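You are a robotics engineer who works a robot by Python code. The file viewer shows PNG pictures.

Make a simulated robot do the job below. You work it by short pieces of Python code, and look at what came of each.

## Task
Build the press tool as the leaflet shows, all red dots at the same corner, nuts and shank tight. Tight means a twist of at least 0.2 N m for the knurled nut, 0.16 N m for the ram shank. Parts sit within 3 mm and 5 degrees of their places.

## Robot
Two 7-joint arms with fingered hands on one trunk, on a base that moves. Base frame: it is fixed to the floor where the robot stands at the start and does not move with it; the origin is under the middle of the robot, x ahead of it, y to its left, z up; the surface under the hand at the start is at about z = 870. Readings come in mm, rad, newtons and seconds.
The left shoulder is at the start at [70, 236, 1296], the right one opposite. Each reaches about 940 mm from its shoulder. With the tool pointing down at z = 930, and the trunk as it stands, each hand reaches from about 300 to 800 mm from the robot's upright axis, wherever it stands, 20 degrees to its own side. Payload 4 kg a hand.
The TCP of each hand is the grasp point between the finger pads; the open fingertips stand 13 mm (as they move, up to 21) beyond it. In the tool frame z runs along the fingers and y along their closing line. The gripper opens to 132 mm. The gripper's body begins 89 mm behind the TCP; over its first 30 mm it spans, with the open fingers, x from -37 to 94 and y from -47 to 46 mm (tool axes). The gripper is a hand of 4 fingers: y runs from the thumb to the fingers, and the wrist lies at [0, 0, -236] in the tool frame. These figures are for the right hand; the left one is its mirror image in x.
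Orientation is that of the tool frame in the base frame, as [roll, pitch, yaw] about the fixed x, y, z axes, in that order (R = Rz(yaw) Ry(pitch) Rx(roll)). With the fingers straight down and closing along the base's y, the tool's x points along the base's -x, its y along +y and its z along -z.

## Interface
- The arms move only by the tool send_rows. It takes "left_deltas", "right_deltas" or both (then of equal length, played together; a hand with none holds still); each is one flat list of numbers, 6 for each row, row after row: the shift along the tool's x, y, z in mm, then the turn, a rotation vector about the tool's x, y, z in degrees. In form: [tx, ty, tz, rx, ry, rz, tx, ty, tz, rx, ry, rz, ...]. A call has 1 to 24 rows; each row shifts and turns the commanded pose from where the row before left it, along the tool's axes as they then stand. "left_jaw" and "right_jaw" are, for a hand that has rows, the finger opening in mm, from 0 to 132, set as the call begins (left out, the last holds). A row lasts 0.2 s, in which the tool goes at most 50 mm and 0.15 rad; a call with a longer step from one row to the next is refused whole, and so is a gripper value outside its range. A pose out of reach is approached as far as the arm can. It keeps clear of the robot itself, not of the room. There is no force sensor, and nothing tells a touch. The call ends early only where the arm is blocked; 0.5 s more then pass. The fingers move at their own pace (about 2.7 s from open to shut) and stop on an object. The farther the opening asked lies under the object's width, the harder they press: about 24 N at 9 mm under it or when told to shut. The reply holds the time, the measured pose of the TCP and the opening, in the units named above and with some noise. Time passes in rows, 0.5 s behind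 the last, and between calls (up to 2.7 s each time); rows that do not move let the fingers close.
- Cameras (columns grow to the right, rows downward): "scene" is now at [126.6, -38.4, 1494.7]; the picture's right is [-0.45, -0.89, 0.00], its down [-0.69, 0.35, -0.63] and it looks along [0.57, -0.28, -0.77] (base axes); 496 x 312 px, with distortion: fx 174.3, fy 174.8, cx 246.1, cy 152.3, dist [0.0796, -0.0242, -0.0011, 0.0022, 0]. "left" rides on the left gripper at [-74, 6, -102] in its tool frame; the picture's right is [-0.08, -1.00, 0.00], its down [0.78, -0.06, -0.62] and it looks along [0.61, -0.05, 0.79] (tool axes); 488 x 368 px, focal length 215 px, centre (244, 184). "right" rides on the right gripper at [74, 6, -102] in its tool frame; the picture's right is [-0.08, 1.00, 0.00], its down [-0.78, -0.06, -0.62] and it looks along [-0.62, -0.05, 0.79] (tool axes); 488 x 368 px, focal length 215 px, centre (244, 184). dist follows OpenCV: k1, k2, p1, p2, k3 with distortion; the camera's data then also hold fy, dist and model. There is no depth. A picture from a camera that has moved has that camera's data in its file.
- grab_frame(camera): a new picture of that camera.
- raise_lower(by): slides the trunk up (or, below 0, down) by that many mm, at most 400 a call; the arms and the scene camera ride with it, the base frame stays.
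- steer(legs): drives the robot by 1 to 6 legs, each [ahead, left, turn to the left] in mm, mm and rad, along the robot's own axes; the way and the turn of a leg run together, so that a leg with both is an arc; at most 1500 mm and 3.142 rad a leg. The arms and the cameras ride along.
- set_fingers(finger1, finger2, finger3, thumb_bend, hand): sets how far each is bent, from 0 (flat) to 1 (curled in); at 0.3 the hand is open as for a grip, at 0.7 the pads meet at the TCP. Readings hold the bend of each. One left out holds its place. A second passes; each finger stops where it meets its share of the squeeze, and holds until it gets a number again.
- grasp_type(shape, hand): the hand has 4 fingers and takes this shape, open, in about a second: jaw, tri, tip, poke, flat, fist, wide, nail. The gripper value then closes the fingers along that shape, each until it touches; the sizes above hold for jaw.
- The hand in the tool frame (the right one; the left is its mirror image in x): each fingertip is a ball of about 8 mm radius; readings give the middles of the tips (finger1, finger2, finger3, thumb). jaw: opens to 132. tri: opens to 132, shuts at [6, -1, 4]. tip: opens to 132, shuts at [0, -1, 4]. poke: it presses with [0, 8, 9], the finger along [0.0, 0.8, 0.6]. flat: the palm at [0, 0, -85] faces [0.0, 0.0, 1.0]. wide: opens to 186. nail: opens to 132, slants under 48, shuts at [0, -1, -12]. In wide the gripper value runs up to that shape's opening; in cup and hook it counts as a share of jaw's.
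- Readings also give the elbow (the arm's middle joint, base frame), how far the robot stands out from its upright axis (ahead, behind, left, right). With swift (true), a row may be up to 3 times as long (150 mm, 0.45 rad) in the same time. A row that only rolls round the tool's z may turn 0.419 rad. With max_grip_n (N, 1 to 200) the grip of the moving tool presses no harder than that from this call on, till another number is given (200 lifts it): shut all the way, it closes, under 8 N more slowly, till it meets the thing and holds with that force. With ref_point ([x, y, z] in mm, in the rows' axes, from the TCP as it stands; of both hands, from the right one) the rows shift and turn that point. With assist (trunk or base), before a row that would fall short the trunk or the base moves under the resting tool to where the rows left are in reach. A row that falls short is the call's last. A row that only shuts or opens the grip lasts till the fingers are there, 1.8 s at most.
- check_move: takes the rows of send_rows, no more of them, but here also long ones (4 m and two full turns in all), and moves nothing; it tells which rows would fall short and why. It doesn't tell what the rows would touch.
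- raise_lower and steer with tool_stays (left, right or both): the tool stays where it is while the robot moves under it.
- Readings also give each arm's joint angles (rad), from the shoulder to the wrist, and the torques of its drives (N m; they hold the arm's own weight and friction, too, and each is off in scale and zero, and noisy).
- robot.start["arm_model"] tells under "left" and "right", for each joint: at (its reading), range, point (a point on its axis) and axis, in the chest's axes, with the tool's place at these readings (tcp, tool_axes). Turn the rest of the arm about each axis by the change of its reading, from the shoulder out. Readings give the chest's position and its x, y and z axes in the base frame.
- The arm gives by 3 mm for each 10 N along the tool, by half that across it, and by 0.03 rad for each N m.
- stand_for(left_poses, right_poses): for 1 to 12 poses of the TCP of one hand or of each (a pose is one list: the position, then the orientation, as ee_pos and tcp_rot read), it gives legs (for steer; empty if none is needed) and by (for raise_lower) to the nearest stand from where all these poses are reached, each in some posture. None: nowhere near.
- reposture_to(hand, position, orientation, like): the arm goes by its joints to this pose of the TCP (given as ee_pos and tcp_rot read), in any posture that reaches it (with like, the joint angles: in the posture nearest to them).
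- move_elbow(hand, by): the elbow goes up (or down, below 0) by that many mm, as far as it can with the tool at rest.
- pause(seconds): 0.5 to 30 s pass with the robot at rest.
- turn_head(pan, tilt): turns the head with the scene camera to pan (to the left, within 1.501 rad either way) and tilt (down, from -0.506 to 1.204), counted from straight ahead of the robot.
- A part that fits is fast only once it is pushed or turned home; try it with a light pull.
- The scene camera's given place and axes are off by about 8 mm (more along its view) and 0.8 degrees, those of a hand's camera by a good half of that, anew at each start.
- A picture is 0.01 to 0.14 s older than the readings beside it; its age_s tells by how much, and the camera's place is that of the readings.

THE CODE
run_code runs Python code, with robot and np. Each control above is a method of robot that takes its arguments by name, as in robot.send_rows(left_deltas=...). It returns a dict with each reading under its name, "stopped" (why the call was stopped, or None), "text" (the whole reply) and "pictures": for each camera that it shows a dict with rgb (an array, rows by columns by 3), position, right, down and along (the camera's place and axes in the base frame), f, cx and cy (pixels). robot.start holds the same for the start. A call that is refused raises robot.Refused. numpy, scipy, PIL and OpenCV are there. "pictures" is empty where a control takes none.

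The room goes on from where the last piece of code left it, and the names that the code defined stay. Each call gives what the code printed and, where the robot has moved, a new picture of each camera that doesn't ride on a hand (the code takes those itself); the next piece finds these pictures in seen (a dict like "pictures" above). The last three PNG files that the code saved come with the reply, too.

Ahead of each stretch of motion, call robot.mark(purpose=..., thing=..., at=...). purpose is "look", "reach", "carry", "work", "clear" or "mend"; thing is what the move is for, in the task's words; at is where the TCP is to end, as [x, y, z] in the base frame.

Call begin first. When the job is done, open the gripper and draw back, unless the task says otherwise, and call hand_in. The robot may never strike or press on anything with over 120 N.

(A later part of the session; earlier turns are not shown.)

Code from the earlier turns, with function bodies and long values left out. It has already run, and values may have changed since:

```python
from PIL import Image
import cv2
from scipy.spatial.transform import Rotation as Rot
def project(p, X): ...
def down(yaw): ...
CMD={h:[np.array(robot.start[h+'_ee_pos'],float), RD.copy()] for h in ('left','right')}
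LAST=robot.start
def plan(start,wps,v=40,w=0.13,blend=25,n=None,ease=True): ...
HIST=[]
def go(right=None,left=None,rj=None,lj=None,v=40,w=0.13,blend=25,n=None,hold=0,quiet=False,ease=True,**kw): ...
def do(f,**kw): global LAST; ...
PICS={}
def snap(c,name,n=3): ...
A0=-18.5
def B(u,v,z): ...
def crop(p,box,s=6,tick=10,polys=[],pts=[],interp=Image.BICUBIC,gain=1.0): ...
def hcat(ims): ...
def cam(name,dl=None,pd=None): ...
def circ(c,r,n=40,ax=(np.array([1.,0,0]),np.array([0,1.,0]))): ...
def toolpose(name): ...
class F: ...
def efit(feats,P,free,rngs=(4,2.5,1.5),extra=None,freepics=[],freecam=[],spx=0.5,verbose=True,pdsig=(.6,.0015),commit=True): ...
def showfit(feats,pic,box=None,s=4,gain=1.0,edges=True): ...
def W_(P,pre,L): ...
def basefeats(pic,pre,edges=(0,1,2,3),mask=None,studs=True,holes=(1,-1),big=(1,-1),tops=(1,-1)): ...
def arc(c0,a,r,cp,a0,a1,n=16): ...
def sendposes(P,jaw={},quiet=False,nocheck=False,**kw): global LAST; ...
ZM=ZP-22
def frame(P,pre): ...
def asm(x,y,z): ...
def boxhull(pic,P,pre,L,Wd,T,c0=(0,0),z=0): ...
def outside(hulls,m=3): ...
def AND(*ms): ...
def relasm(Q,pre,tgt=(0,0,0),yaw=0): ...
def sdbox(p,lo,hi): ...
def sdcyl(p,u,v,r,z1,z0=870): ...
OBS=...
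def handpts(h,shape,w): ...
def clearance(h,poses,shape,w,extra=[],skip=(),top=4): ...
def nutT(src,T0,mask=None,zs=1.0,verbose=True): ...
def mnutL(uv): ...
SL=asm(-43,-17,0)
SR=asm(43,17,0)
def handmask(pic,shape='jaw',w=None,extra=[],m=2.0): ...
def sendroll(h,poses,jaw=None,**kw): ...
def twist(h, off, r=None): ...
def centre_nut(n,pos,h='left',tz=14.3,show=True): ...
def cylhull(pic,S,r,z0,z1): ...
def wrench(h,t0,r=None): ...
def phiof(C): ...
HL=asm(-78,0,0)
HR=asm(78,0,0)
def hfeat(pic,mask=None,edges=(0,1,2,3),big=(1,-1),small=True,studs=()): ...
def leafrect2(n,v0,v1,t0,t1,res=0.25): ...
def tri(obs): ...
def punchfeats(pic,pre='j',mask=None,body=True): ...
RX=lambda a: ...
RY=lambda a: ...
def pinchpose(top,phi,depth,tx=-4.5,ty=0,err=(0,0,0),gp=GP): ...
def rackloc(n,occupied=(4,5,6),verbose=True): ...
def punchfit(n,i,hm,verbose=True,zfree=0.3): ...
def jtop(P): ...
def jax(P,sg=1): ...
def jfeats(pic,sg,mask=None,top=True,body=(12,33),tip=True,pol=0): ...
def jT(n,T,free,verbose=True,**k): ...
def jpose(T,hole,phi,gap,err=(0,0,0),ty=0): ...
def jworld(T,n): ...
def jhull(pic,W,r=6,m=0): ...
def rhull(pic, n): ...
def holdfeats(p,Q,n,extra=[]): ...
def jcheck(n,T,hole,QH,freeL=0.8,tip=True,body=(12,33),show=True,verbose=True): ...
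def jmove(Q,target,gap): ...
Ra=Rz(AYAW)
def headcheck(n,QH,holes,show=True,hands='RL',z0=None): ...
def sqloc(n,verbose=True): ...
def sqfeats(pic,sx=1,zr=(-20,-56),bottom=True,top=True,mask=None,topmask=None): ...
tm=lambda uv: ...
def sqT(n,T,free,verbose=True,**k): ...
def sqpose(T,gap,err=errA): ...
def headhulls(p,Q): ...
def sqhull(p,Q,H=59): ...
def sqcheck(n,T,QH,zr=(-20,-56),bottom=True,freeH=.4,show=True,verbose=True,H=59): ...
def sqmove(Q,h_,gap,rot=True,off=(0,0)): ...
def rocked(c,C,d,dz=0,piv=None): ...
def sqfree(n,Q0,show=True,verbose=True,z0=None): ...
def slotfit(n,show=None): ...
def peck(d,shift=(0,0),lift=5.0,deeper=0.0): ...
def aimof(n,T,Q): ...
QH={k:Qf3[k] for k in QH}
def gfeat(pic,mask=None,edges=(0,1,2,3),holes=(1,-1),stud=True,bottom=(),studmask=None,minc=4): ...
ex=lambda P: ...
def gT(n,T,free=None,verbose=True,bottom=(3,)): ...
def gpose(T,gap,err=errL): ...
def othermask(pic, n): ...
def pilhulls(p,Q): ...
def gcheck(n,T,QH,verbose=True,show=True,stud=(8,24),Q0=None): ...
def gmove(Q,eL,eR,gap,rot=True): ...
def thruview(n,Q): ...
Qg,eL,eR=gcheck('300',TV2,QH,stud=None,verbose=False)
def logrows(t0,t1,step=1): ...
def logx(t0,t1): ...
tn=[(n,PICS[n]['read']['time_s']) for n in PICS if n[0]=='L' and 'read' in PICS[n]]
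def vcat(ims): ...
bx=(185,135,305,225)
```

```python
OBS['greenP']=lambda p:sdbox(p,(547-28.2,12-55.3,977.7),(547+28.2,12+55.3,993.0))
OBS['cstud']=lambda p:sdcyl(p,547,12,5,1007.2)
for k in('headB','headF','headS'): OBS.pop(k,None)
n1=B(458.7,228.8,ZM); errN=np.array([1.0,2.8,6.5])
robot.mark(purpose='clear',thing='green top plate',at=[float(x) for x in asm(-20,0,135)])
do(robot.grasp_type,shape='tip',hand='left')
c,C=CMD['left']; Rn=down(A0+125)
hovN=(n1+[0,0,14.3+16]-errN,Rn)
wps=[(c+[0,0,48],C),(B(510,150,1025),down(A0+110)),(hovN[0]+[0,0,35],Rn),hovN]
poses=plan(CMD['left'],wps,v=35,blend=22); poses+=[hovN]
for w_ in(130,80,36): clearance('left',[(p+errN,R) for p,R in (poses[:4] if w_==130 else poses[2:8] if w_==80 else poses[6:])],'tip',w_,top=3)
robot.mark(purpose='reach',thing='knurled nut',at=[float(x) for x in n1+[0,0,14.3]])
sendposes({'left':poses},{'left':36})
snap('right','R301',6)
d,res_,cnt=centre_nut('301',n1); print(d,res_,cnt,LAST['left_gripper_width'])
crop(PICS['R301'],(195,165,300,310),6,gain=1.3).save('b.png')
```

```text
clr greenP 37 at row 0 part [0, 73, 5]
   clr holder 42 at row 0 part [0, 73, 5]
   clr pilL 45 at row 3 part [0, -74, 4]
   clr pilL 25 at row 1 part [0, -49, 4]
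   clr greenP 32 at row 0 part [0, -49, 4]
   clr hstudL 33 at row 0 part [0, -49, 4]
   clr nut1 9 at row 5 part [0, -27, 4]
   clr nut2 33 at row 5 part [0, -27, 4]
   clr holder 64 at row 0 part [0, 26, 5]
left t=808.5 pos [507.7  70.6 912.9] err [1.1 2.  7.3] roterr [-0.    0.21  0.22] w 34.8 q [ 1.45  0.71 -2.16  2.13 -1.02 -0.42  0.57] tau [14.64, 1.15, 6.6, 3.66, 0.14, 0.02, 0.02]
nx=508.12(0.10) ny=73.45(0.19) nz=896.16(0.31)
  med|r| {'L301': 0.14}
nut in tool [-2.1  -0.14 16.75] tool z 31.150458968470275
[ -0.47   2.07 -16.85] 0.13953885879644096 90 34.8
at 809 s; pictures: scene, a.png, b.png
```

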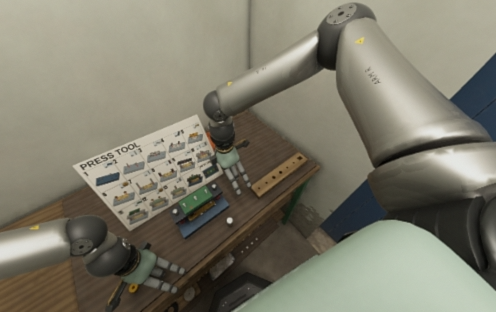

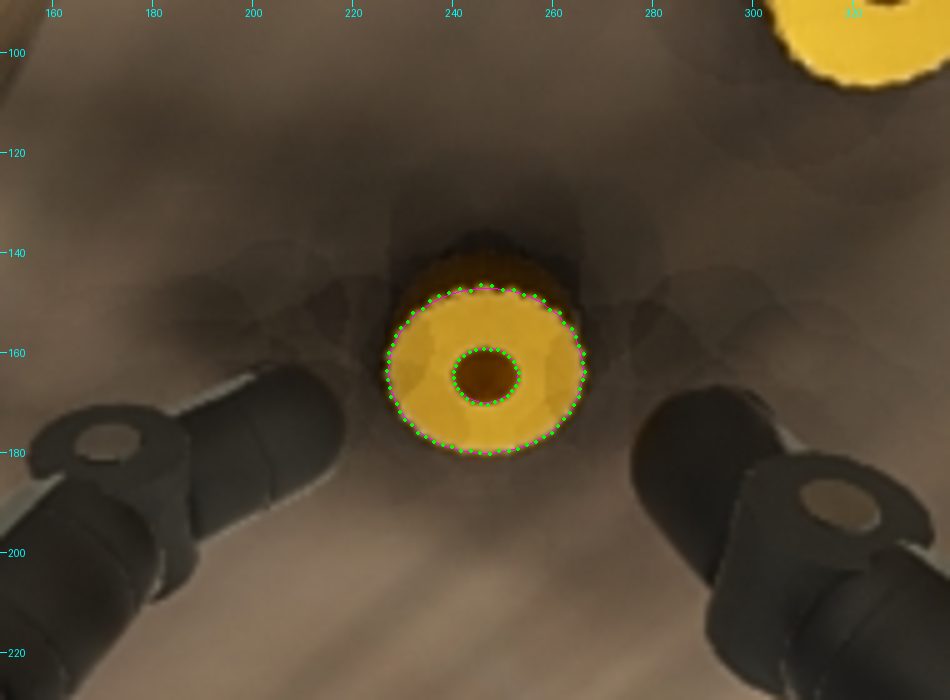

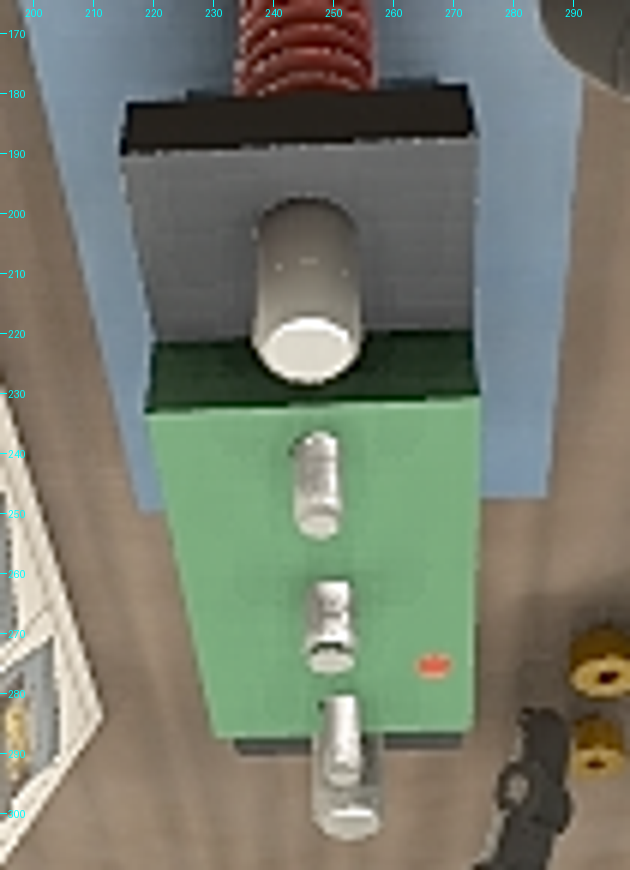

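```python
c,C=CMD['left']; t0L=np.array(LAST['left_joint torques'])
go(left=[(c+d+C@np.array([0,0.5,0]),C)],lj=33,v=7,hold=1)
print('wrench',wrench('left',t0L).round(1))
d2,res_,cnt=centre_nut('302',n1)
p,R=toolpose('L302'); it=R.T@np.array([d2[0],d2[1],0])
c,C=CMD['left']
if abs(it[0])<1.2:
    c=c+C@np.array([it[0]*0.8,0,0])
    sendposes({'left':[(c,C)]*4},{'left':16},max_grip_n=8)
    robot.mark(purpose='carry',thing='knurled nut',at=[float(x) for x in asm(-43,0,109)])
    go(left=[(c+[0,0,20],C)],v=7)
    snap('left','L303',5)
    TN=dict(nx=0,ny=-0.5,nz=0.5,na=0,nb=0)
    TN,fn=nutT('L303',TN,mask=mnutL,zs=0.7)
    showfit(fn,'tL303',(195,135,295,225),7,gain=1.3).save('b.png')
```

```text
left t=810.1 pos [506.2  72.9 896.7] err [0.6 2.3 8. ] roterr [-0.1   0.13  0.1 ] w 33.3 q [ 1.41  0.7  -2.17  2.09 -0.99 -0.44  0.54] tau [12.3, 1.61, 5.01, 1.99, -0.02, -0.08, 0.04]
wrench [ 1.  -0.  -9.6]
nx=510.05(0.10) ny=72.62(0.21) nz=895.72(0.28)
  med|r| {'L302': 0.14}
nut in tool [-1.07 -0.65 -0.68] tool z 13.28931915538351
left t=811.4 pos [508.8  73.9 895.8] err [3.4 2.5 7.1] roterr [-0.03 -0.1   0.16] w 21.4 q [ 1.41  0.7  -2.17  2.1  -0.99 -0.44  0.54] tau [11.56, -0.14, 5.25, 3.81, 0.3, 0.54, 0.08]
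left t=812.6 pos [506.1  74.5 916.2] err [0.7 3.1 7.5] roterr [0.08 0.12 0.28] w 20.7 q [ 1.45  0.72 -2.15  2.14 -1.03 -0.42  0.57] tau [14.13, 0.49, 6.58, 3.24, -0.01, 0.05, 0.0]
nx=0.91(0.45) ny=-1.28(0.08) nz=0.34(0.58) na=0.76(0.92) nb=0.30(0.74)
  med|r| {'tL303': 0.17}
at 813 s; pictures: scene, a.png, b.png
```

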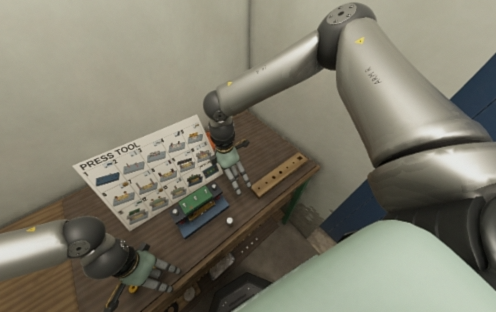

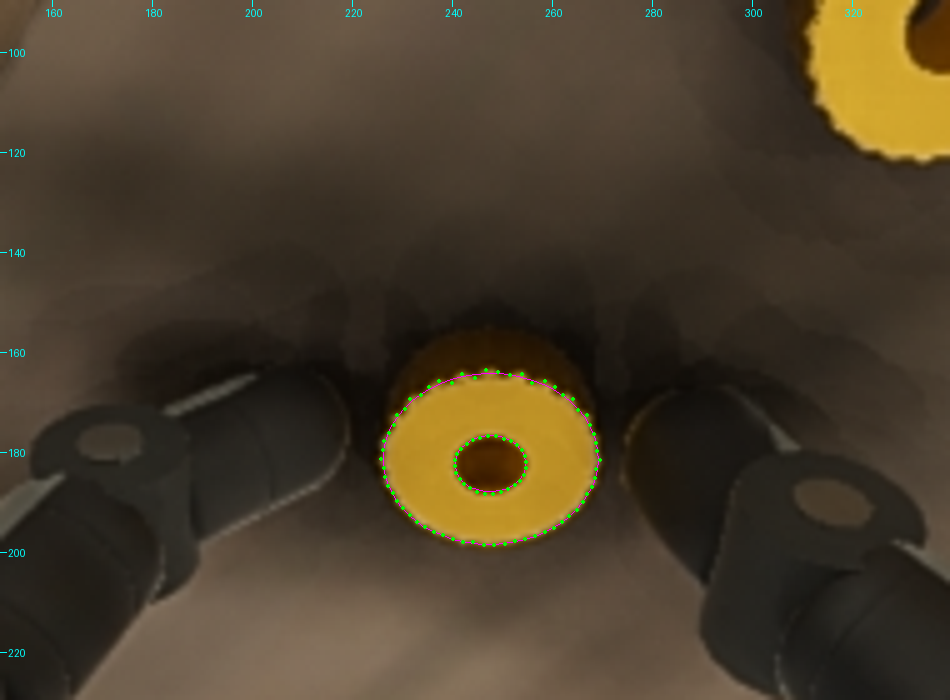

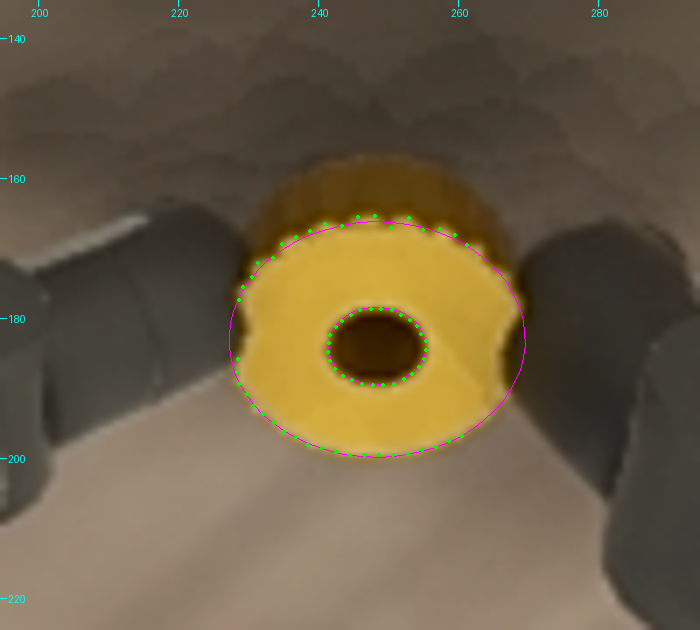

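```python
OBS.pop('nut1',None)
QG={**QH,**{k:Qg[k] for k in Qg if k[0]=='v'}}
for k in QH: QG[k]=Qg[k]
oh,Rh=frame(QG,'h'); ov=oh+Rh@np.array([0,0,15.2]); QG.update(vx=ov[0],vy=ov[1],vz=ov[2],va=0,vb=0,vc=0,vR0=Rh.copy())
NH=13.7
def nutpose(T,stud,phi,ztop,err,tilt=0):
    R=down(A0+phi)@RX(tilt); return (np.array([stud[0],stud[1],ztop])-R@np.array([T['nx'],T['ny'],T['nz']])-err,R)
stL=W_(QG,'h',(-43.06,0,31.4)); errL=np.array([0.2,2.3,7.0])
hv=nutpose(TN,stL,141,stL[2]+5+NH,errL)
c,C=CMD['left']
wps=[(B(470,215,990),C),(B(525,120,1045),down(A0+135)),(hv[0]+[0,0,16],hv[1]),hv]
poses=plan(CMD['left'],wps,v=32,blend=18); poses+=[hv]
clearance('left',[(p+errL,R) for p,R in poses],'tip',24,extra=[[0,0,7,12.6]],top=5)
sendposes({'left':poses})
snap('left','L304',6); snap('right','R304',6)
hcat([crop(PICS['L304'],(120,20,380,300),3,gain=1.3),crop(PICS['R304'],(205,215,295,325),7,gain=1.3)]).save('a.png')
```

```text
clr hstudL -0 at row 10 part [0, 0, 7]
   clr pilL 15 at row 10 part [0, -21, 4]
   clr greenP 16 at row 10 part [0, 0, 7]
   clr cstud 21 at row 10 part [0, 20, 5]
   clr hstudR 28 at row 10 part [23, 82, 1]
left t=815.2 pos [ 536.1 -123.  1027.4] err [1.4 1.2 6.1] roterr [-0.05 -0.14 -0.14] w 20.7 q [ 1.7   0.26 -1.97  1.8  -1.18  0.04  1.04] tau [19.15, 1.47, 8.41, 0.06, 0.23, -0.04, 0.11]
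at 815 s; pictures: scene, a.png
```

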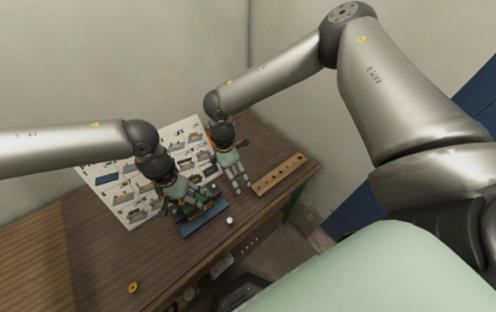

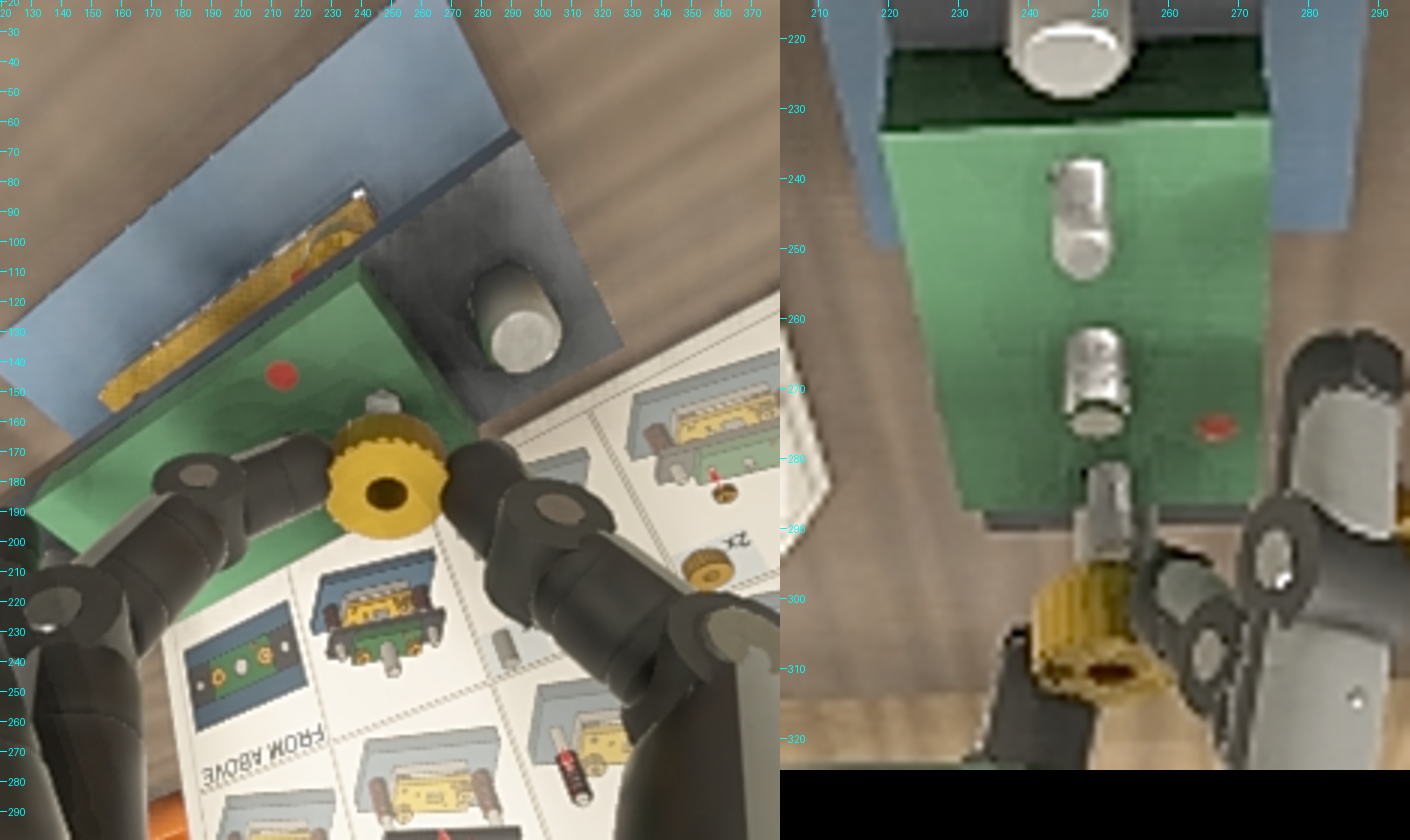

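```python
NUTS=[]   # (x, top height over the green plate) of nuts already on
def cyl_h(p,Q,x,r,z0,z1,pre='v'): return cv2.convexHull(project(cam(p),W_(Q,pre,np.vstack([circ((x,0,z),r,16) for z in (z0,z1)]))).astype(np.float32))
def locG(n,Q0,hands='LR',nutx=None,nuttop=35,verbose=False,extra=[]):
    Q=dict(Q0); fs=[]; pics=[s_+n for s_ in hands]
    for p in pics:
        rd=PICS[p]['read']; h=PICS[p]['hand']; hm=handmask(p,rd[h+'_shape'],m=2.5)
        if h=='right' and 'L'+n in PICS: hm=AND(hm,othermask(p,'L'+n))
        hs=pilhulls(p,Q)+[cyl_h(p,Q,0,5.5,0,15)]+[cyl_h(p,Q,s_*43,4.5,0,17) for s_ in(1,-1)]+[cyl_h(p,Q,x,13.2,0,z) for x,z in NUTS]+[f_(p,Q) for f_ in extra]
        if nutx is not None: hs.append(cyl_h(p,Q,nutx,14,0,nuttop))
        gh=boxhull(p,Q,'v',110.4,56.2,15.2); hh=boxhull(p,Q,'h',194,56.3,14)
        m0=AND(hm,outside(hs,1.5)); m1=AND(m0,outside([gh],1.5))
        fs+=gfeat(p,m0,holes=(),stud=False)+hfeat(p,m1,big=(),small=False)
        fs+=basefeats(p,'b',mask=AND(m1,outside([hh,cylhull(p,HL,14,0,60),cylhull(p,HR,14,0,60)])),holes=(),big=(),studs=False)
    def ex(P):
        oh,Rh=frame(P,'h'); o,Rv=frame(P,'v'); d=Rh.T@(o-oh)-[0,0,15.2]; rv=np.degrees(Rot.from_matrix(Rh.T@Rv).as_rotvec())
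        return np.r_[d/[.2,.2,.3],rv/[.15,.15,.2]]
    Q=efit(fs,Q,{**{'h'+k:.6 for k in 'xy'},**{'h'+k:.2 for k in 'zabc'},**{'v'+k:2 for k in 'xyzabc'}},freepics=pics,pdsig=(2,.003),rngs=(6,3,2,1.5),verbose=verbose,extra=ex)
    return Q,fs
def nutW(n,Q,x,ztop,zs=1.0,right=True,held=True,xy=1.5,hole=True):
    t=W_(Q,'v',(x,0,ztop)); N=dict(nx=t[0],ny=t[1],nz=t[2]); C_=lambda P:np.array([P['nx'],P['ny'],P['nz']])
    mk=(lambda uv:abs(uv[:,0]-247)<15) if held else None
    fs=[F('L'+n,lambda P,c:circ(C_(P),12.5,72),mk,minc=4)]
    if hole: fs.append(F('L'+n,lambda P,c:circ(C_(P),4.15,28),None,minc=4,pol=-1))
    if right: fs.append(F('R'+n,lambda P,c:circ(C_(P),4.15,28),None,minc=4,pol=-1,w=1.5))
    N=efit(fs,N,dict(nx=xy,ny=xy,nz=zs),rngs=(4,2.5,1.5),verbose=False)
    return C_(N),fs
Qn,fs=locG('304',QG,nutx=-43,verbose=True)
o,fn=nutW('304',Qn,-43,34.0,zs=2)
st=W_(Qn,'h',(-43.06,0,31.4)); p,R=toolpose('L304')
print('holder',[x.round(2) for x in relasm(Qn,'h')],'green',[x.round(2) for x in relasm(Qn,'v')])
print('nut bottom - stud top',(Ra.T@(o-[0,0,NH]-st)).round(2),'in tool',(R.T@(o-p)).round(2))
hcat([showfit(fs+fn,'L304',(120,20,380,300),3,gain=1.3),showfit(fs+fn,'R304',(195,165,305,325),5,gain=1.3)]).save('a.png')
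```

```text
hx=522.97(0.22) hy=-162.70(0.23) hz=977.90(0.18) ha=-0.24(0.16) hb=0.07(0.18) hc=0.29(0.12) vx=523.16(0.22) vy=-162.59(0.27) vz=993.45(0.26) va=-0.07(0.18) vb=0.16(0.21) vc=0.12(0.16)
  L304 [-1.18  0.88  1.72] [-0.05 -0.01  0.18]
  R304 [-0.11 -0.32 -1.09] [ 0.03 -0.09  0.04]
  med|r| {'L304': 0.11, 'R304': 0.14}
holder [array([ 0.15,  0.38, 74.14]), array([-0.18, -0.09,  0.03])] green [array([-0.02,  0.53, 89.7 ]), array([-0.21, -0.12,  0.1 ])]
nut bottom - stud top [0.13 0.41 4.41] in tool [ 0.56 -1.28 -0.09]
at 815 s; pictures: a.png
```

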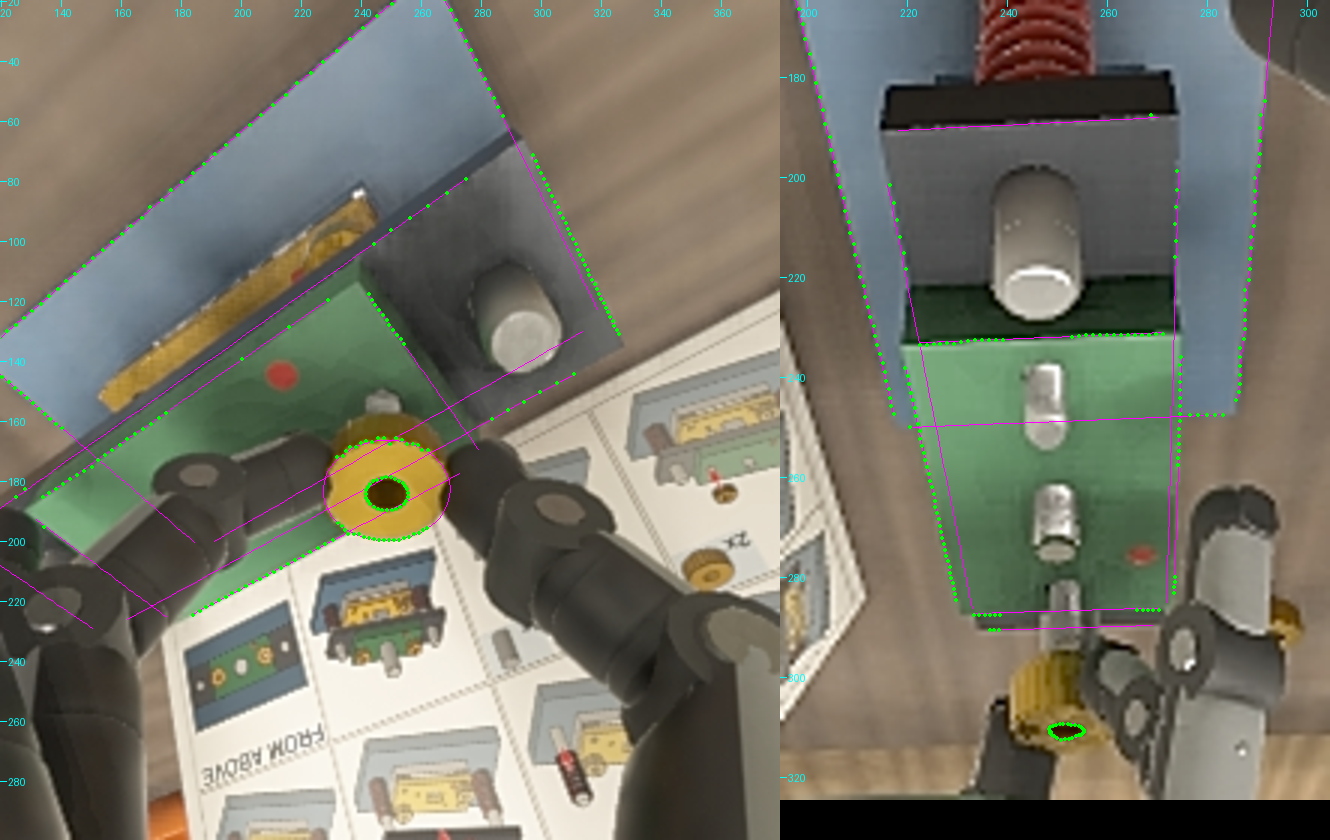

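```python
QG=dict(Qn); TN.update(nx=0.56,ny=-1.28,nz=-0.1)
def nutnow(n,x,held=True,ztop=None,right=True,show=True,zs=1.5,hole=True):
    global QG
    snap('left','L'+n,4); snap('right','R'+n,4)
    zt=ztop if ztop is not None else np.array(LAST['left_ee_pos'])[2]-QG['vz']
    Qn,fs=locG(n,QG,nutx=x,nuttop=zt+1)
    o,fn=nutW(n,Qn,x,zt,zs=zs,held=held,right=right,hole=hole); p,R=toolpose('L'+n); ax=W_(Qn,'h',(np.sign(x)*43.06,0,0)); ax[2]=W_(Qn,'v',(x,0,0))[2]
    rel=Ra.T@(o-ax); it=R.T@(o-p)
    print(n,'holder',relasm(Qn,'h')[0].round(1),'nut top',rel.round(2),'in tool',it.round(1),'TCP',(Ra.T@(p-ax)).round(1),'phi %.0f'%phiof(R),'w',LAST['left_gripper_width'],'err',(p-CMD['left'][0]).round(1))
    if show: hcat([showfit(fs+fn,'L'+n,(150,90,340,250),4,gain=1.3),showfit(fn,'R'+n,(215,225,290,320),7,gain=1.3)]).save('a.png')
    return Qn,ax,rel,it
c,C=CMD['left']; t0L=np.array(LAST['left_joint torques']); p1=c+Ra@np.array([-0.1,-0.4,0])
go(left=[(p1+[0,0,-9.0],C)],v=2.5,hold=1)
print('wrench',(Ra.T@wrench('left',t0L)).round(1))
Qn,ax,rel,it=nutnow('305',-43)
```

```text
left t=816.9 pos [ 533.6 -122.7 1016.7] err [-0.8  1.3  4.4] roterr [-0.11 -0.03 -0.14] w 20.7 q [ 1.68  0.26 -1.98  1.8  -1.17  0.02  1.03] tau [18.8, 0.16, 8.73, -0.6, 0.01, 0.04, 0.05]
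wrench [ 1.9  0.3 -1.6]
305 holder [ 0.   0.4 74.2] nut top [ 0.28 -0.07 24.94] in tool [ 0.8 -1.3  0.1] TCP [ 0.8 -1.5 25. ] phi 141 w 20.7 err [0.6 2.  5.9]
at 817 s; pictures: scene, a.png
```

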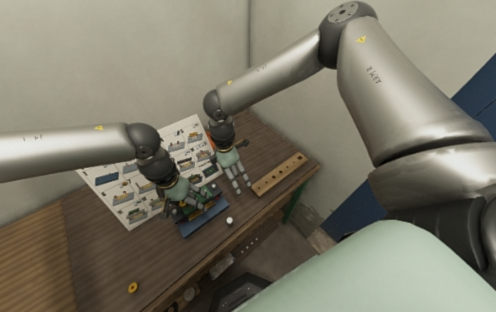

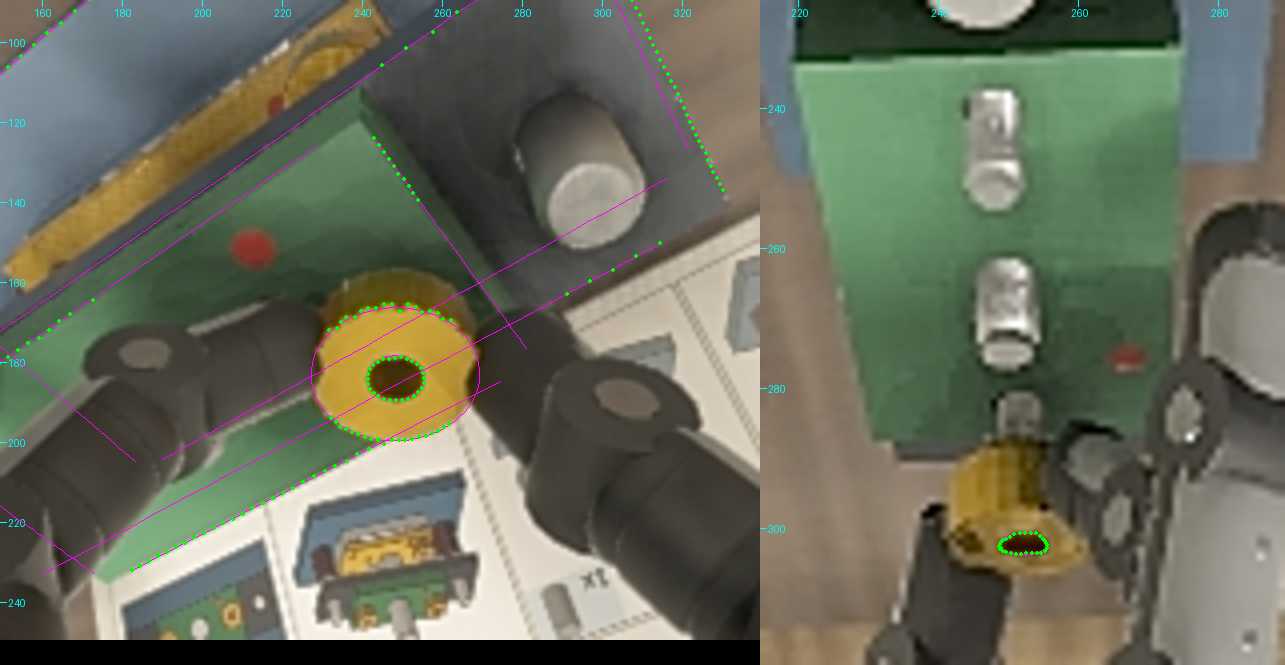

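```python
t0L=np.array(LAST['left_joint torques'])
c,C=CMD['left']
sendposes({'left':[(c+[0,0,-1.5],C),(c+[0,0,-3.0],C),(c+[0,0,-4.0],C)]},quiet=True)
w=wrench('left',t0L); print('wrench',(Ra.T@w).round(1))
if w[2]>-3:
    c,C=CMD['left']; sendposes({'left':[(c+[0,0,-1.5],C),(c+[0,0,-3.0],C)]},quiet=True)
    w=wrench('left',t0L); print('wrench',(Ra.T@w).round(1))
Qn,ax,rel,it=nutnow('306',-43)
```

```text
wrench [ 0.7  0.9 -1.1]
wrench [-1.5  0.9 -1.2]
306 holder [ 0.1  0.4 74.2] nut top [ 0.02 -0.18 19.69] in tool [ 0.4 -1.3 -0.7] TCP [ 0.8 -1.3 19. ] phi 141 w 21.2 err [0.8 1.9 6.8]
at 819 s; pictures: scene, a.png
```

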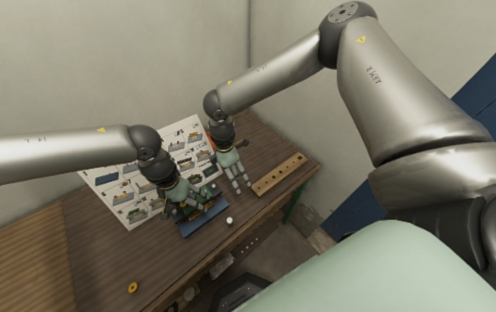

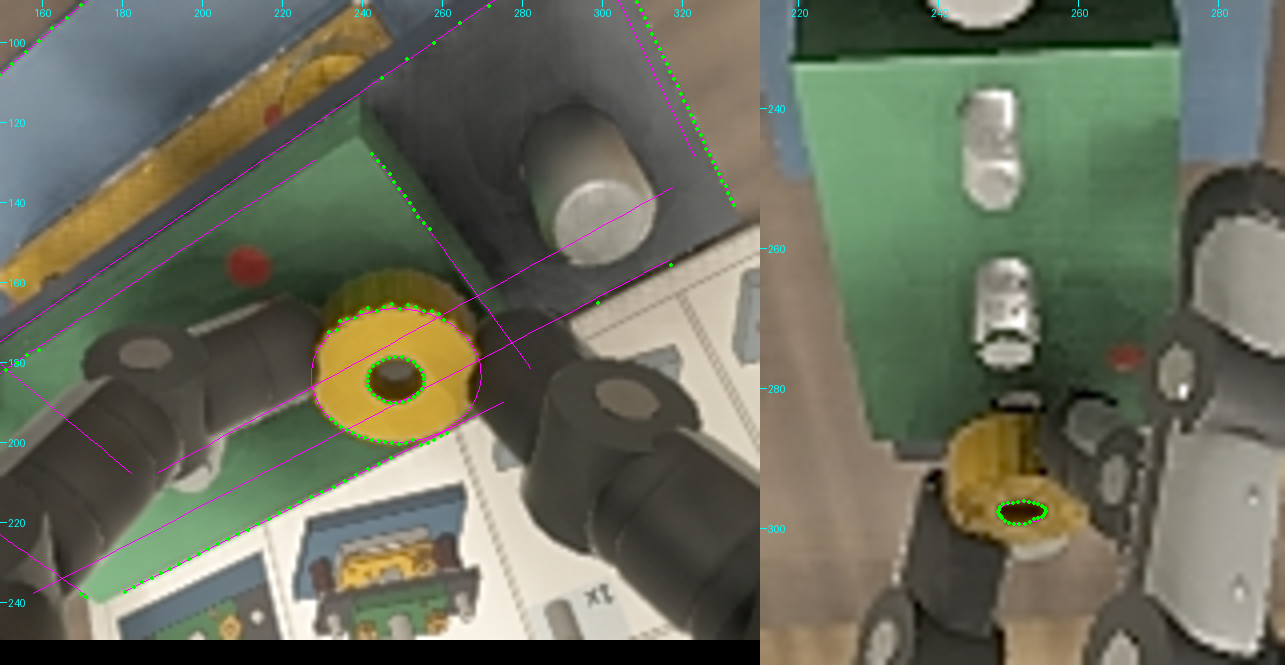

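```python
_handpts0=handpts
def hp2(h,shape,w):
    P=_handpts0(h,shape,w).copy()
    return P
errS=np.array([0.8,1.9,6.8])
def strokeposes(ax,ph0,ph1,z0,z1,err,off=(0,-1.0,0),tilt=0,lead=1):
    n=max(2,int(np.ceil(abs(ph1-ph0)/23.5+0.9))); s_=np.ones(n); s_[0]=0.6; s_[-1]=0.5; s_=np.r_[np.full(lead,0.004),np.cumsum(s_)/s_.sum()]
    out=[]
    for x in s_:
        R=down(A0+ph0+(ph1-ph0)*x)@RX(tilt); out.append((ax+[0,0,z0+(z1-z0)*x]-R@np.array(off,float)-err,R))
    return out
for ph in(143,33):
    for w_ in(22,31):
        R=down(A0+ph); p=ax+[0,0,15.0]-R@np.array([0,-1.0,0]); print(ph,w_,end=''); clearance('left',[(p,R)],'tip',w_,skip=('greenP','hstudL','holder'),top=2)
robot.mark(purpose='work',thing='knurled nut',at=[float(x) for x in ax+[0,0,15]])
PH0,PH1=142,34
def stroke(ax,ztcp,dz,err,first=False,F_=9,last=False,tilt=0,ph0=PH0,ph1=PH1):
    cur=phiof(CMD['left'][1])
    sendroll('left',strokeposes(ax,cur,ph1,ztcp,ztcp-dz,err,tilt=tilt,lead=0 if first else 1),jaw=15,max_grip_n=F_,quiet=True)
    tw=twist('left',(0,-1,5)); w=LAST['left_gripper_width']
    print('t %.1f twist %.2f F %.1f %.1f w %.1f'%(LAST['time_s'],*tw,w))
    return tw
def ret(ax,ztcp,err,tilt=0,ph0=PH0,w=31):
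    cur=phiof(CMD['left'][1])
    sendroll('left',strokeposes(ax,cur,ph0,ztcp,ztcp,err,tilt=tilt),jaw=w,quiet=True)
stroke(ax,18.7,0.4,errS,first=True)
Qn,ax2,rel,it=nutnow('307',-43)
```

```text
143 22   clr pilL 6 at row 0 part [0, -20, 4]
   clr cstud 13 at row 0 part [0, 28, -4]
143 31   clr pilL 5 at row 0 part [0, -24, 4]
   clr cstud 12 at row 0 part [0, 32, -4]
33 22   clr pilL 4 at row 0 part [0, 28, -4]
   clr cstud 12 at row 0 part [0, -28, -7]
33 31   clr pilL 3 at row 0 part [0, 24, 5]
   clr cstud 11 at row 0 part [0, -32, -7]
t 820.1 twist 0.02 F -0.9 0.9 w 20.8
307 holder [-0.6  0.6 74.2] nut top [ 0.52  0.06 19.31] in tool [ 0.1 -1.1 -1.7] TCP [-0.5 -0.5 17.7] phi 34 w 20.8 err [1.1 2.1 6.4]
at 820 s; pictures: scene, a.png
```

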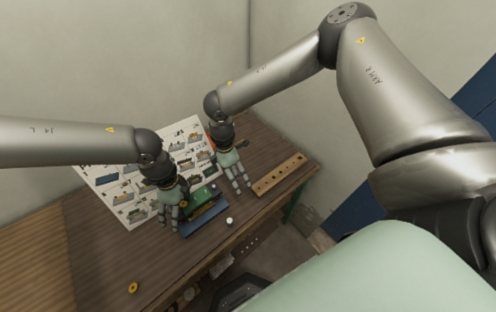

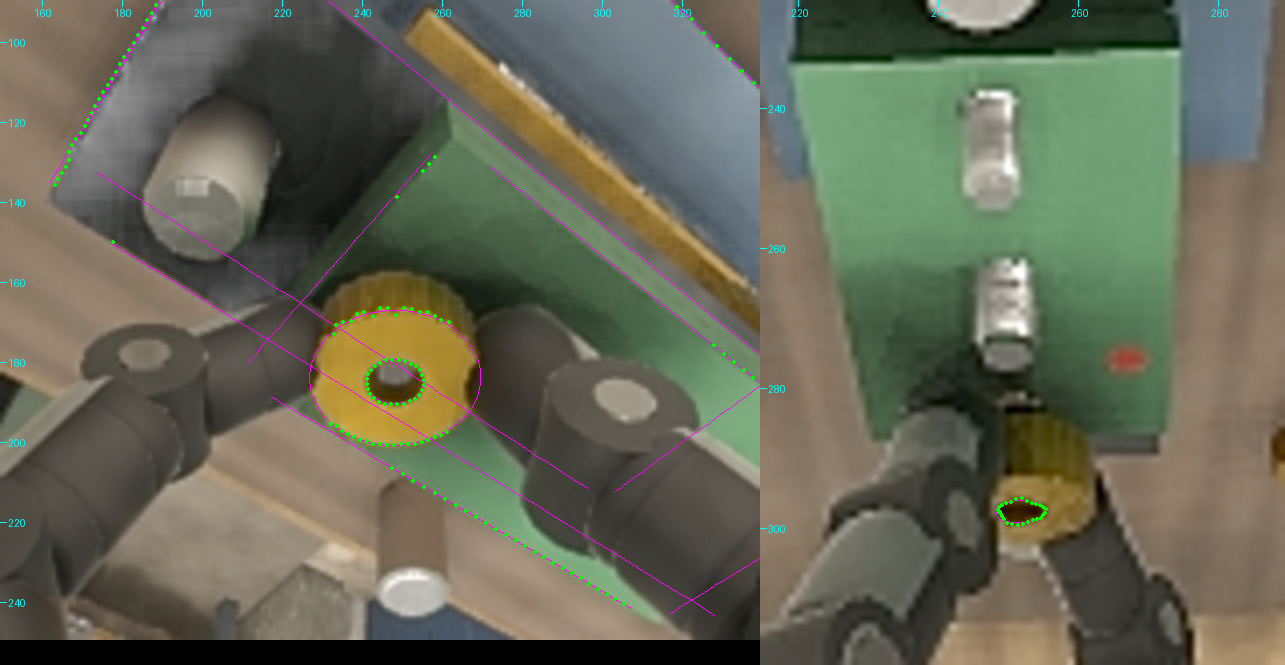

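```python
errS=np.array([0.9,2.0,6.6])
ztop=19.3
for k in range(5):
    zt=max(ztop-1.2,15.2)
    ret(ax,zt,errS); tw=stroke(ax,zt,0.3 if zt>15.5 else 0,errS); ztop-=0.375
    if tw[0]>0.12 or np.hypot(tw[1],tw[2])>7: break
Qn,ax2,rel,it=nutnow('308',-43,ztop=ztop); print(ztop)
```

```text
t 823.7 twist 0.00 F -1.0 3.4 w 19.9
t 827.5 twist -0.06 F -2.9 2.5 w 19.2
t 831.3 twist 0.04 F -3.2 1.9 w 19.2
t 835.1 twist 0.03 F -3.4 1.7 w 20.3
t 839.0 twist 0.05 F -3.2 2.3 w 21.3
308 holder [-0.4  0.5 74.2] nut top [ 0.1   0.18 17.91] in tool [-0.1 -0.4 -3.4] TCP [-0.1 -0.1 14.5] phi 34 w 21.3 err [1.3 1.6 5. ]
17.425
at 839 s; pictures: scene, a.png
```

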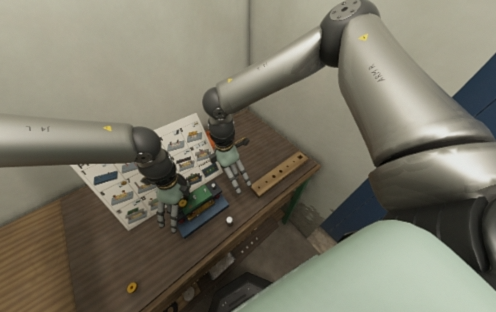

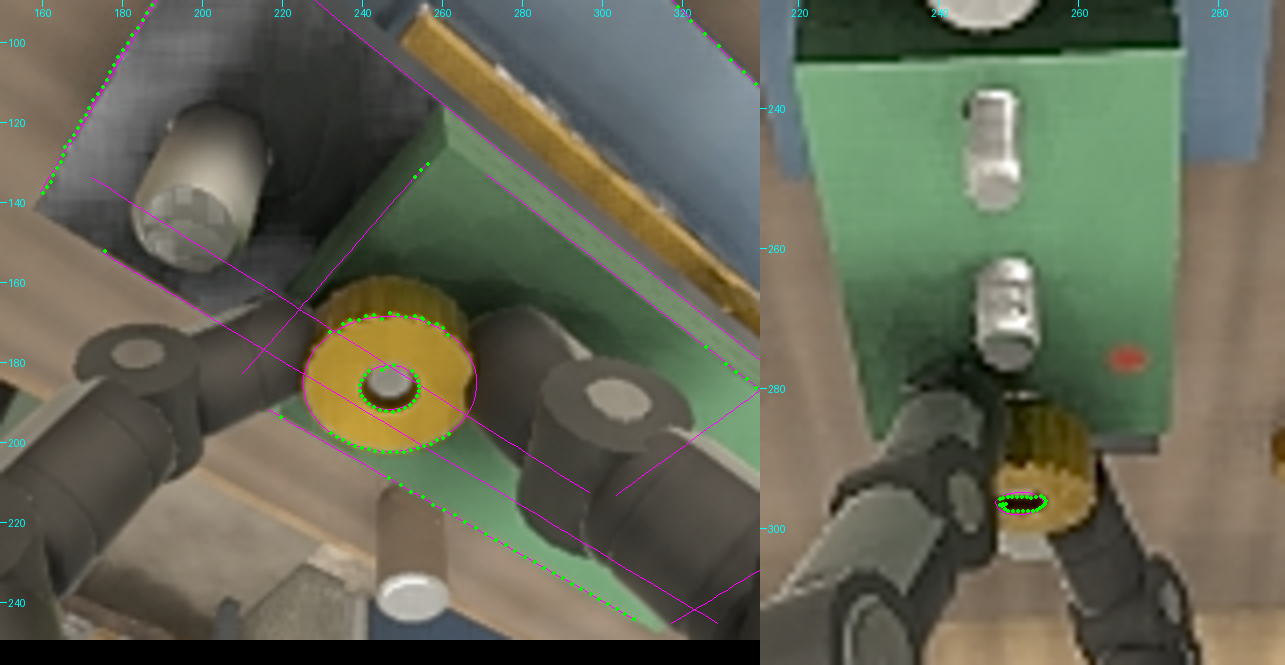

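```python
errS=np.array([1.0,1.9,5.7])
ztop=17.8
for k in range(6):
    zt=max(ztop-1.8,15.2)
    ret(ax,zt,errS); tw=stroke(ax,zt,0.3 if zt>15.5 else 0,errS); ztop-=0.375
    if tw[0]>0.13 or np.hypot(tw[1],tw[2])>7: break
Qn,ax2,rel,it=nutnow('309',-43,ztop=ztop,right=False,hole=False,zs=1.0); print(ztop)
hcat([crop(PICS['L'+n],(220,155,275,210),8,gain=1.3) for n in('307','308','309')]).save('b.png')
```

```text
t 842.8 twist 0.01 F -3.3 1.8 w 20.5
t 846.6 twist -0.03 F -3.0 1.7 w 21.2
t 850.4 twist 0.04 F -3.4 1.5 w 20.3
t 854.1 twist -0.02 F -3.4 1.0 w 21.2
t 858.0 twist 0.06 F -3.2 1.1 w 17.9
t 861.8 twist 0.12 F -3.1 1.0 w 21.4
309 holder [-0.8  0.4 74.2] nut top [-0.6   1.32 16.92] in tool [-1.4 -0.2 -2.7] TCP [ 0.   0.  14.2] phi 34 w 21.4 err [1.9 1.6 4.8]
Traceback (most recent call last):
  File "code436", line 7, in <module>
    Qn,ax2,rel,it=nutnow('309',-43,ztop=ztop,right=False,hole=False,zs=1.0); print(ztop)
                  ~~~~~~^^^^^^^^^^^^^^^^^^^^^^^^^^^^^^^^^^^^^^^^^^^^^^^^^^^
  File "code432", line 10, in nutnow
    if show: hcat([showfit(fs+fn,'L'+n,(150,90,340,250),4,gain=1.3),showfit(fn,'R'+n,(215,225,290,320),7,gain=1.3)]).save('a.png')
                                                                    ~~~~~~~^^^^^^^^^^^^^^^^^^^^^^^^^^^^^^^^^^^^^^^
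  File "code32", line 81, in showfit
    return crop(PICS[pic],box,s,tick=20,polys=[f.uv for f in fs],pts=np.vstack([f.e[f.ok] for f in fs]) if edges else [],gain=gain)
                                                                     ~~~~~~~~~^^^^^^^^^^^^^^^^^^^^^^^^^
ValueError: need at least one array to concatenate
at 862 s; pictures: scene
```

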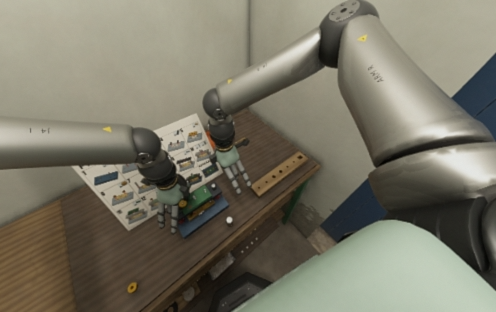

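```python
def nutH(n,x,z0,Q0=None,held=True,show=True):
    Qn,fs=locG(n,QG if Q0 is None else Q0,nutx=x,nuttop=z0+2)
    ax=W_(Qn,'h',(np.sign(x)*43.06,0,0)); ax[2]=W_(Qn,'v',(x,0,0))[2]; C_=lambda P:np.array([P['nx'],P['ny'],P['nz']])
    mk=(lambda uv:abs(uv[:,0]-246)<15) if held else None
    fl=[F('L'+n,lambda P,c:circ(C_(P),12.5,72),mk,minc=4)]
    fr=[F('R'+n,lambda P,c:arc(C_(P),np.array([0,0,1.]),12.4,c,135,225,20),othermask('R'+n,'L'+n) if False else None,minc=6,chan=[1,.3,-1.3])]
    N=efit(fl+fr,dict(nx=ax[0],ny=ax[1],nz=ax[2]+z0),dict(nx=.25,ny=.25,nz=2),rngs=(3,2,1.5),verbose=False)
    o=C_(N); p,R=toolpose('L'+n); rel=Ra.T@(o-ax); it=R.T@(o-p)
    # stud top against the nut's top, in the left picture
    N['dp']=15.9-rel[2]; f=F('L'+n,lambda P,c:circ(C_(P)+[0,0,P['dp']],3.0,24),minc=4,chan=[0,0,1.],pol=1)
    N=efit([f],N,{'dp':2},rngs=(2,1.5),verbose=False)
    print(n,'holder',relasm(Qn,'h')[0].round(1),'nut top',rel.round(2),'dp %.2f'%N['dp'],'in tool',it.round(1),'TCP',(Ra.T@(p-ax)).round(1),'err',(p-PICS['L'+n]['cmd'][0]).round(1))
    im=hcat([showfit(fl+[f],'L'+n,(215,150,280,215),6,gain=1.3),showfit(fr,'R'+n,(225,225,280,310),5,gain=1.3)])
    if show: im.save('a.png')
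    return Qn,ax,rel,it,im
ims=[nutH(n,-43,z,show=False)[-1] for n,z in(('307',19.3),('308',17.5),('309',15.6))]
vcat(ims).save('a.png')
```

```text
307 holder [-0.6  0.6 74.2] nut top [ 0.35  0.02 19.21] dp -2.82 in tool [ 0.  -1.  -1.5] TCP [-0.5 -0.5 17.7] err [1.1 2.1 6.4]
308 holder [-0.4  0.5 74.2] nut top [ 0.14  0.12 17.71] dp -1.67 in tool [-0.  -0.4 -3.2] TCP [-0.1 -0.1 14.5] err [1.3 1.6 5. ]
309 holder [-0.8  0.4 74.2] nut top [-0.1   0.35 15.74] dp 0.15 in tool [-0.3 -0.1 -1.5] TCP [-0.   0.  14.2] err [1.9 1.6 4.8]
at 862 s; pictures: a.png
```

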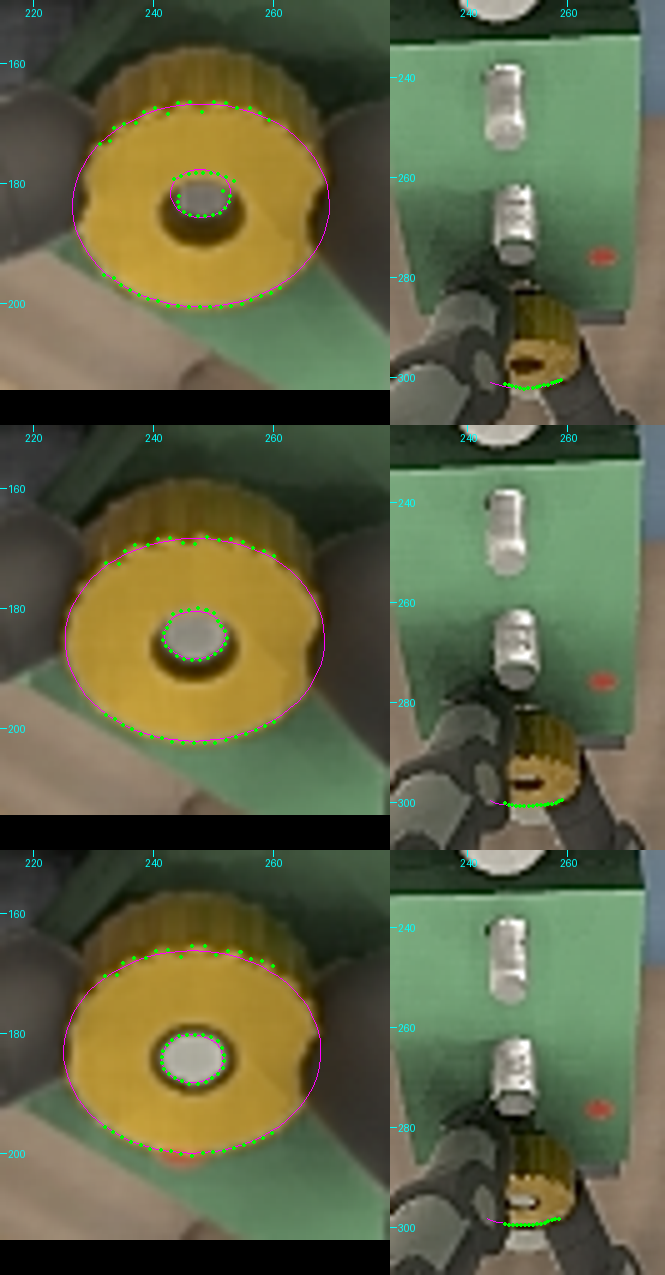

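```python
errS=np.array([1.3,1.7,5.2]); ax=ax+Ra@np.array([0.0,-0.2,0])
ztop=15.74; ims=[]
for k in range(7):
    ret(ax,15.0,errS); tw=stroke(ax,15.0,0,errS)
    n='310_%d'%k; snap('left','L'+n,4); snap('right','R'+n,4)
    Qn,ax2,rel,it,im=nutH(n,-43,ztop-0.3,show=False); ims.append(im); prev=ztop; ztop=rel[2]
    if tw[0]>0.11 or np.hypot(tw[1],tw[2])>7 or ztop<13.9: break
vcat(ims[-2:]).save('a.png')
```

```text
t 866.0 twist 0.05 F -2.4 1.0 w 20.5
310_0 holder [-0.8  0.3 74.2] nut top [-0.06  0.38 15.43] dp 0.51 in tool [-0.1 -0.1 -0.9] TCP [-0.1  0.2 14.5] err [2.5 1.4 4.8]
t 869.8 twist 0.02 F -4.2 1.8 w 19.6
310_1 holder [-0.8  0.3 74.2] nut top [-0.05  0.36 15.09] dp 0.63 in tool [-0.7 -0.3  0.1] TCP [ 0.1 -0.4 15.2] err [1.9 1.4 5.6]
t 873.6 twist 0.13 F -4.0 0.9 w 20.1
310_2 holder [-0.7  0.4 74.2] nut top [-0.04  0.34 14.62] dp 0.87 in tool [-0.7  0.1  0.4] TCP [ 0.5 -0.2 15. ] err [2.  0.9 5.5]
at 874 s; pictures: scene, a.png
```

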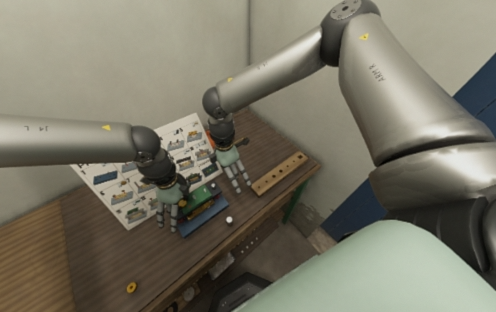

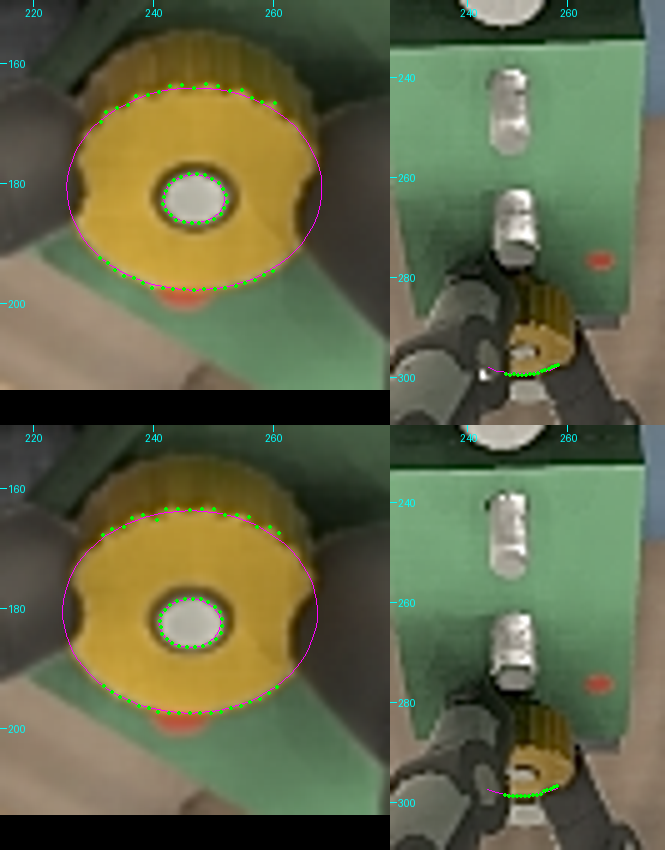

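```python
ims=[]
for k in range(4):
    ret(ax,14.8,errS); tw=stroke(ax,14.8,0,errS)
    n='311_%d'%k; snap('left','L'+n,4); snap('right','R'+n,4)
    Qn,ax2,rel,it,im=nutH(n,-43,ztop-0.3,show=False); ims.append(im); prev=ztop; ztop=rel[2]
    if (tw[0]>0.09 and prev-ztop<0.2) or np.hypot(tw[1],tw[2])>7 or ztop<13.8 or abs(it[0])>2: break
vcat(ims[-2:]).save('a.png')
```

```text
t 877.4 twist 0.07 F -4.2 1.6 w 20.5
311_0 holder [-0.8  0.5 74.2] nut top [-0.07  0.37 14.43] dp 1.29 in tool [-0.9 -0.2  0.1] TCP [ 0.3 -0.5 14.5] err [1.9 1.3 5.1]
t 881.2 twist 0.12 F -3.9 0.8 w 21.3
311_1 holder [-0.8  0.3 74.2] nut top [ 0.01  0.35 14.31] dp 1.29 in tool [ 0.4 -0.3  0.9] TCP [-0.4  0.5 15.2] err [2.9 1.6 5.7]
at 881 s; pictures: scene, a.png
```

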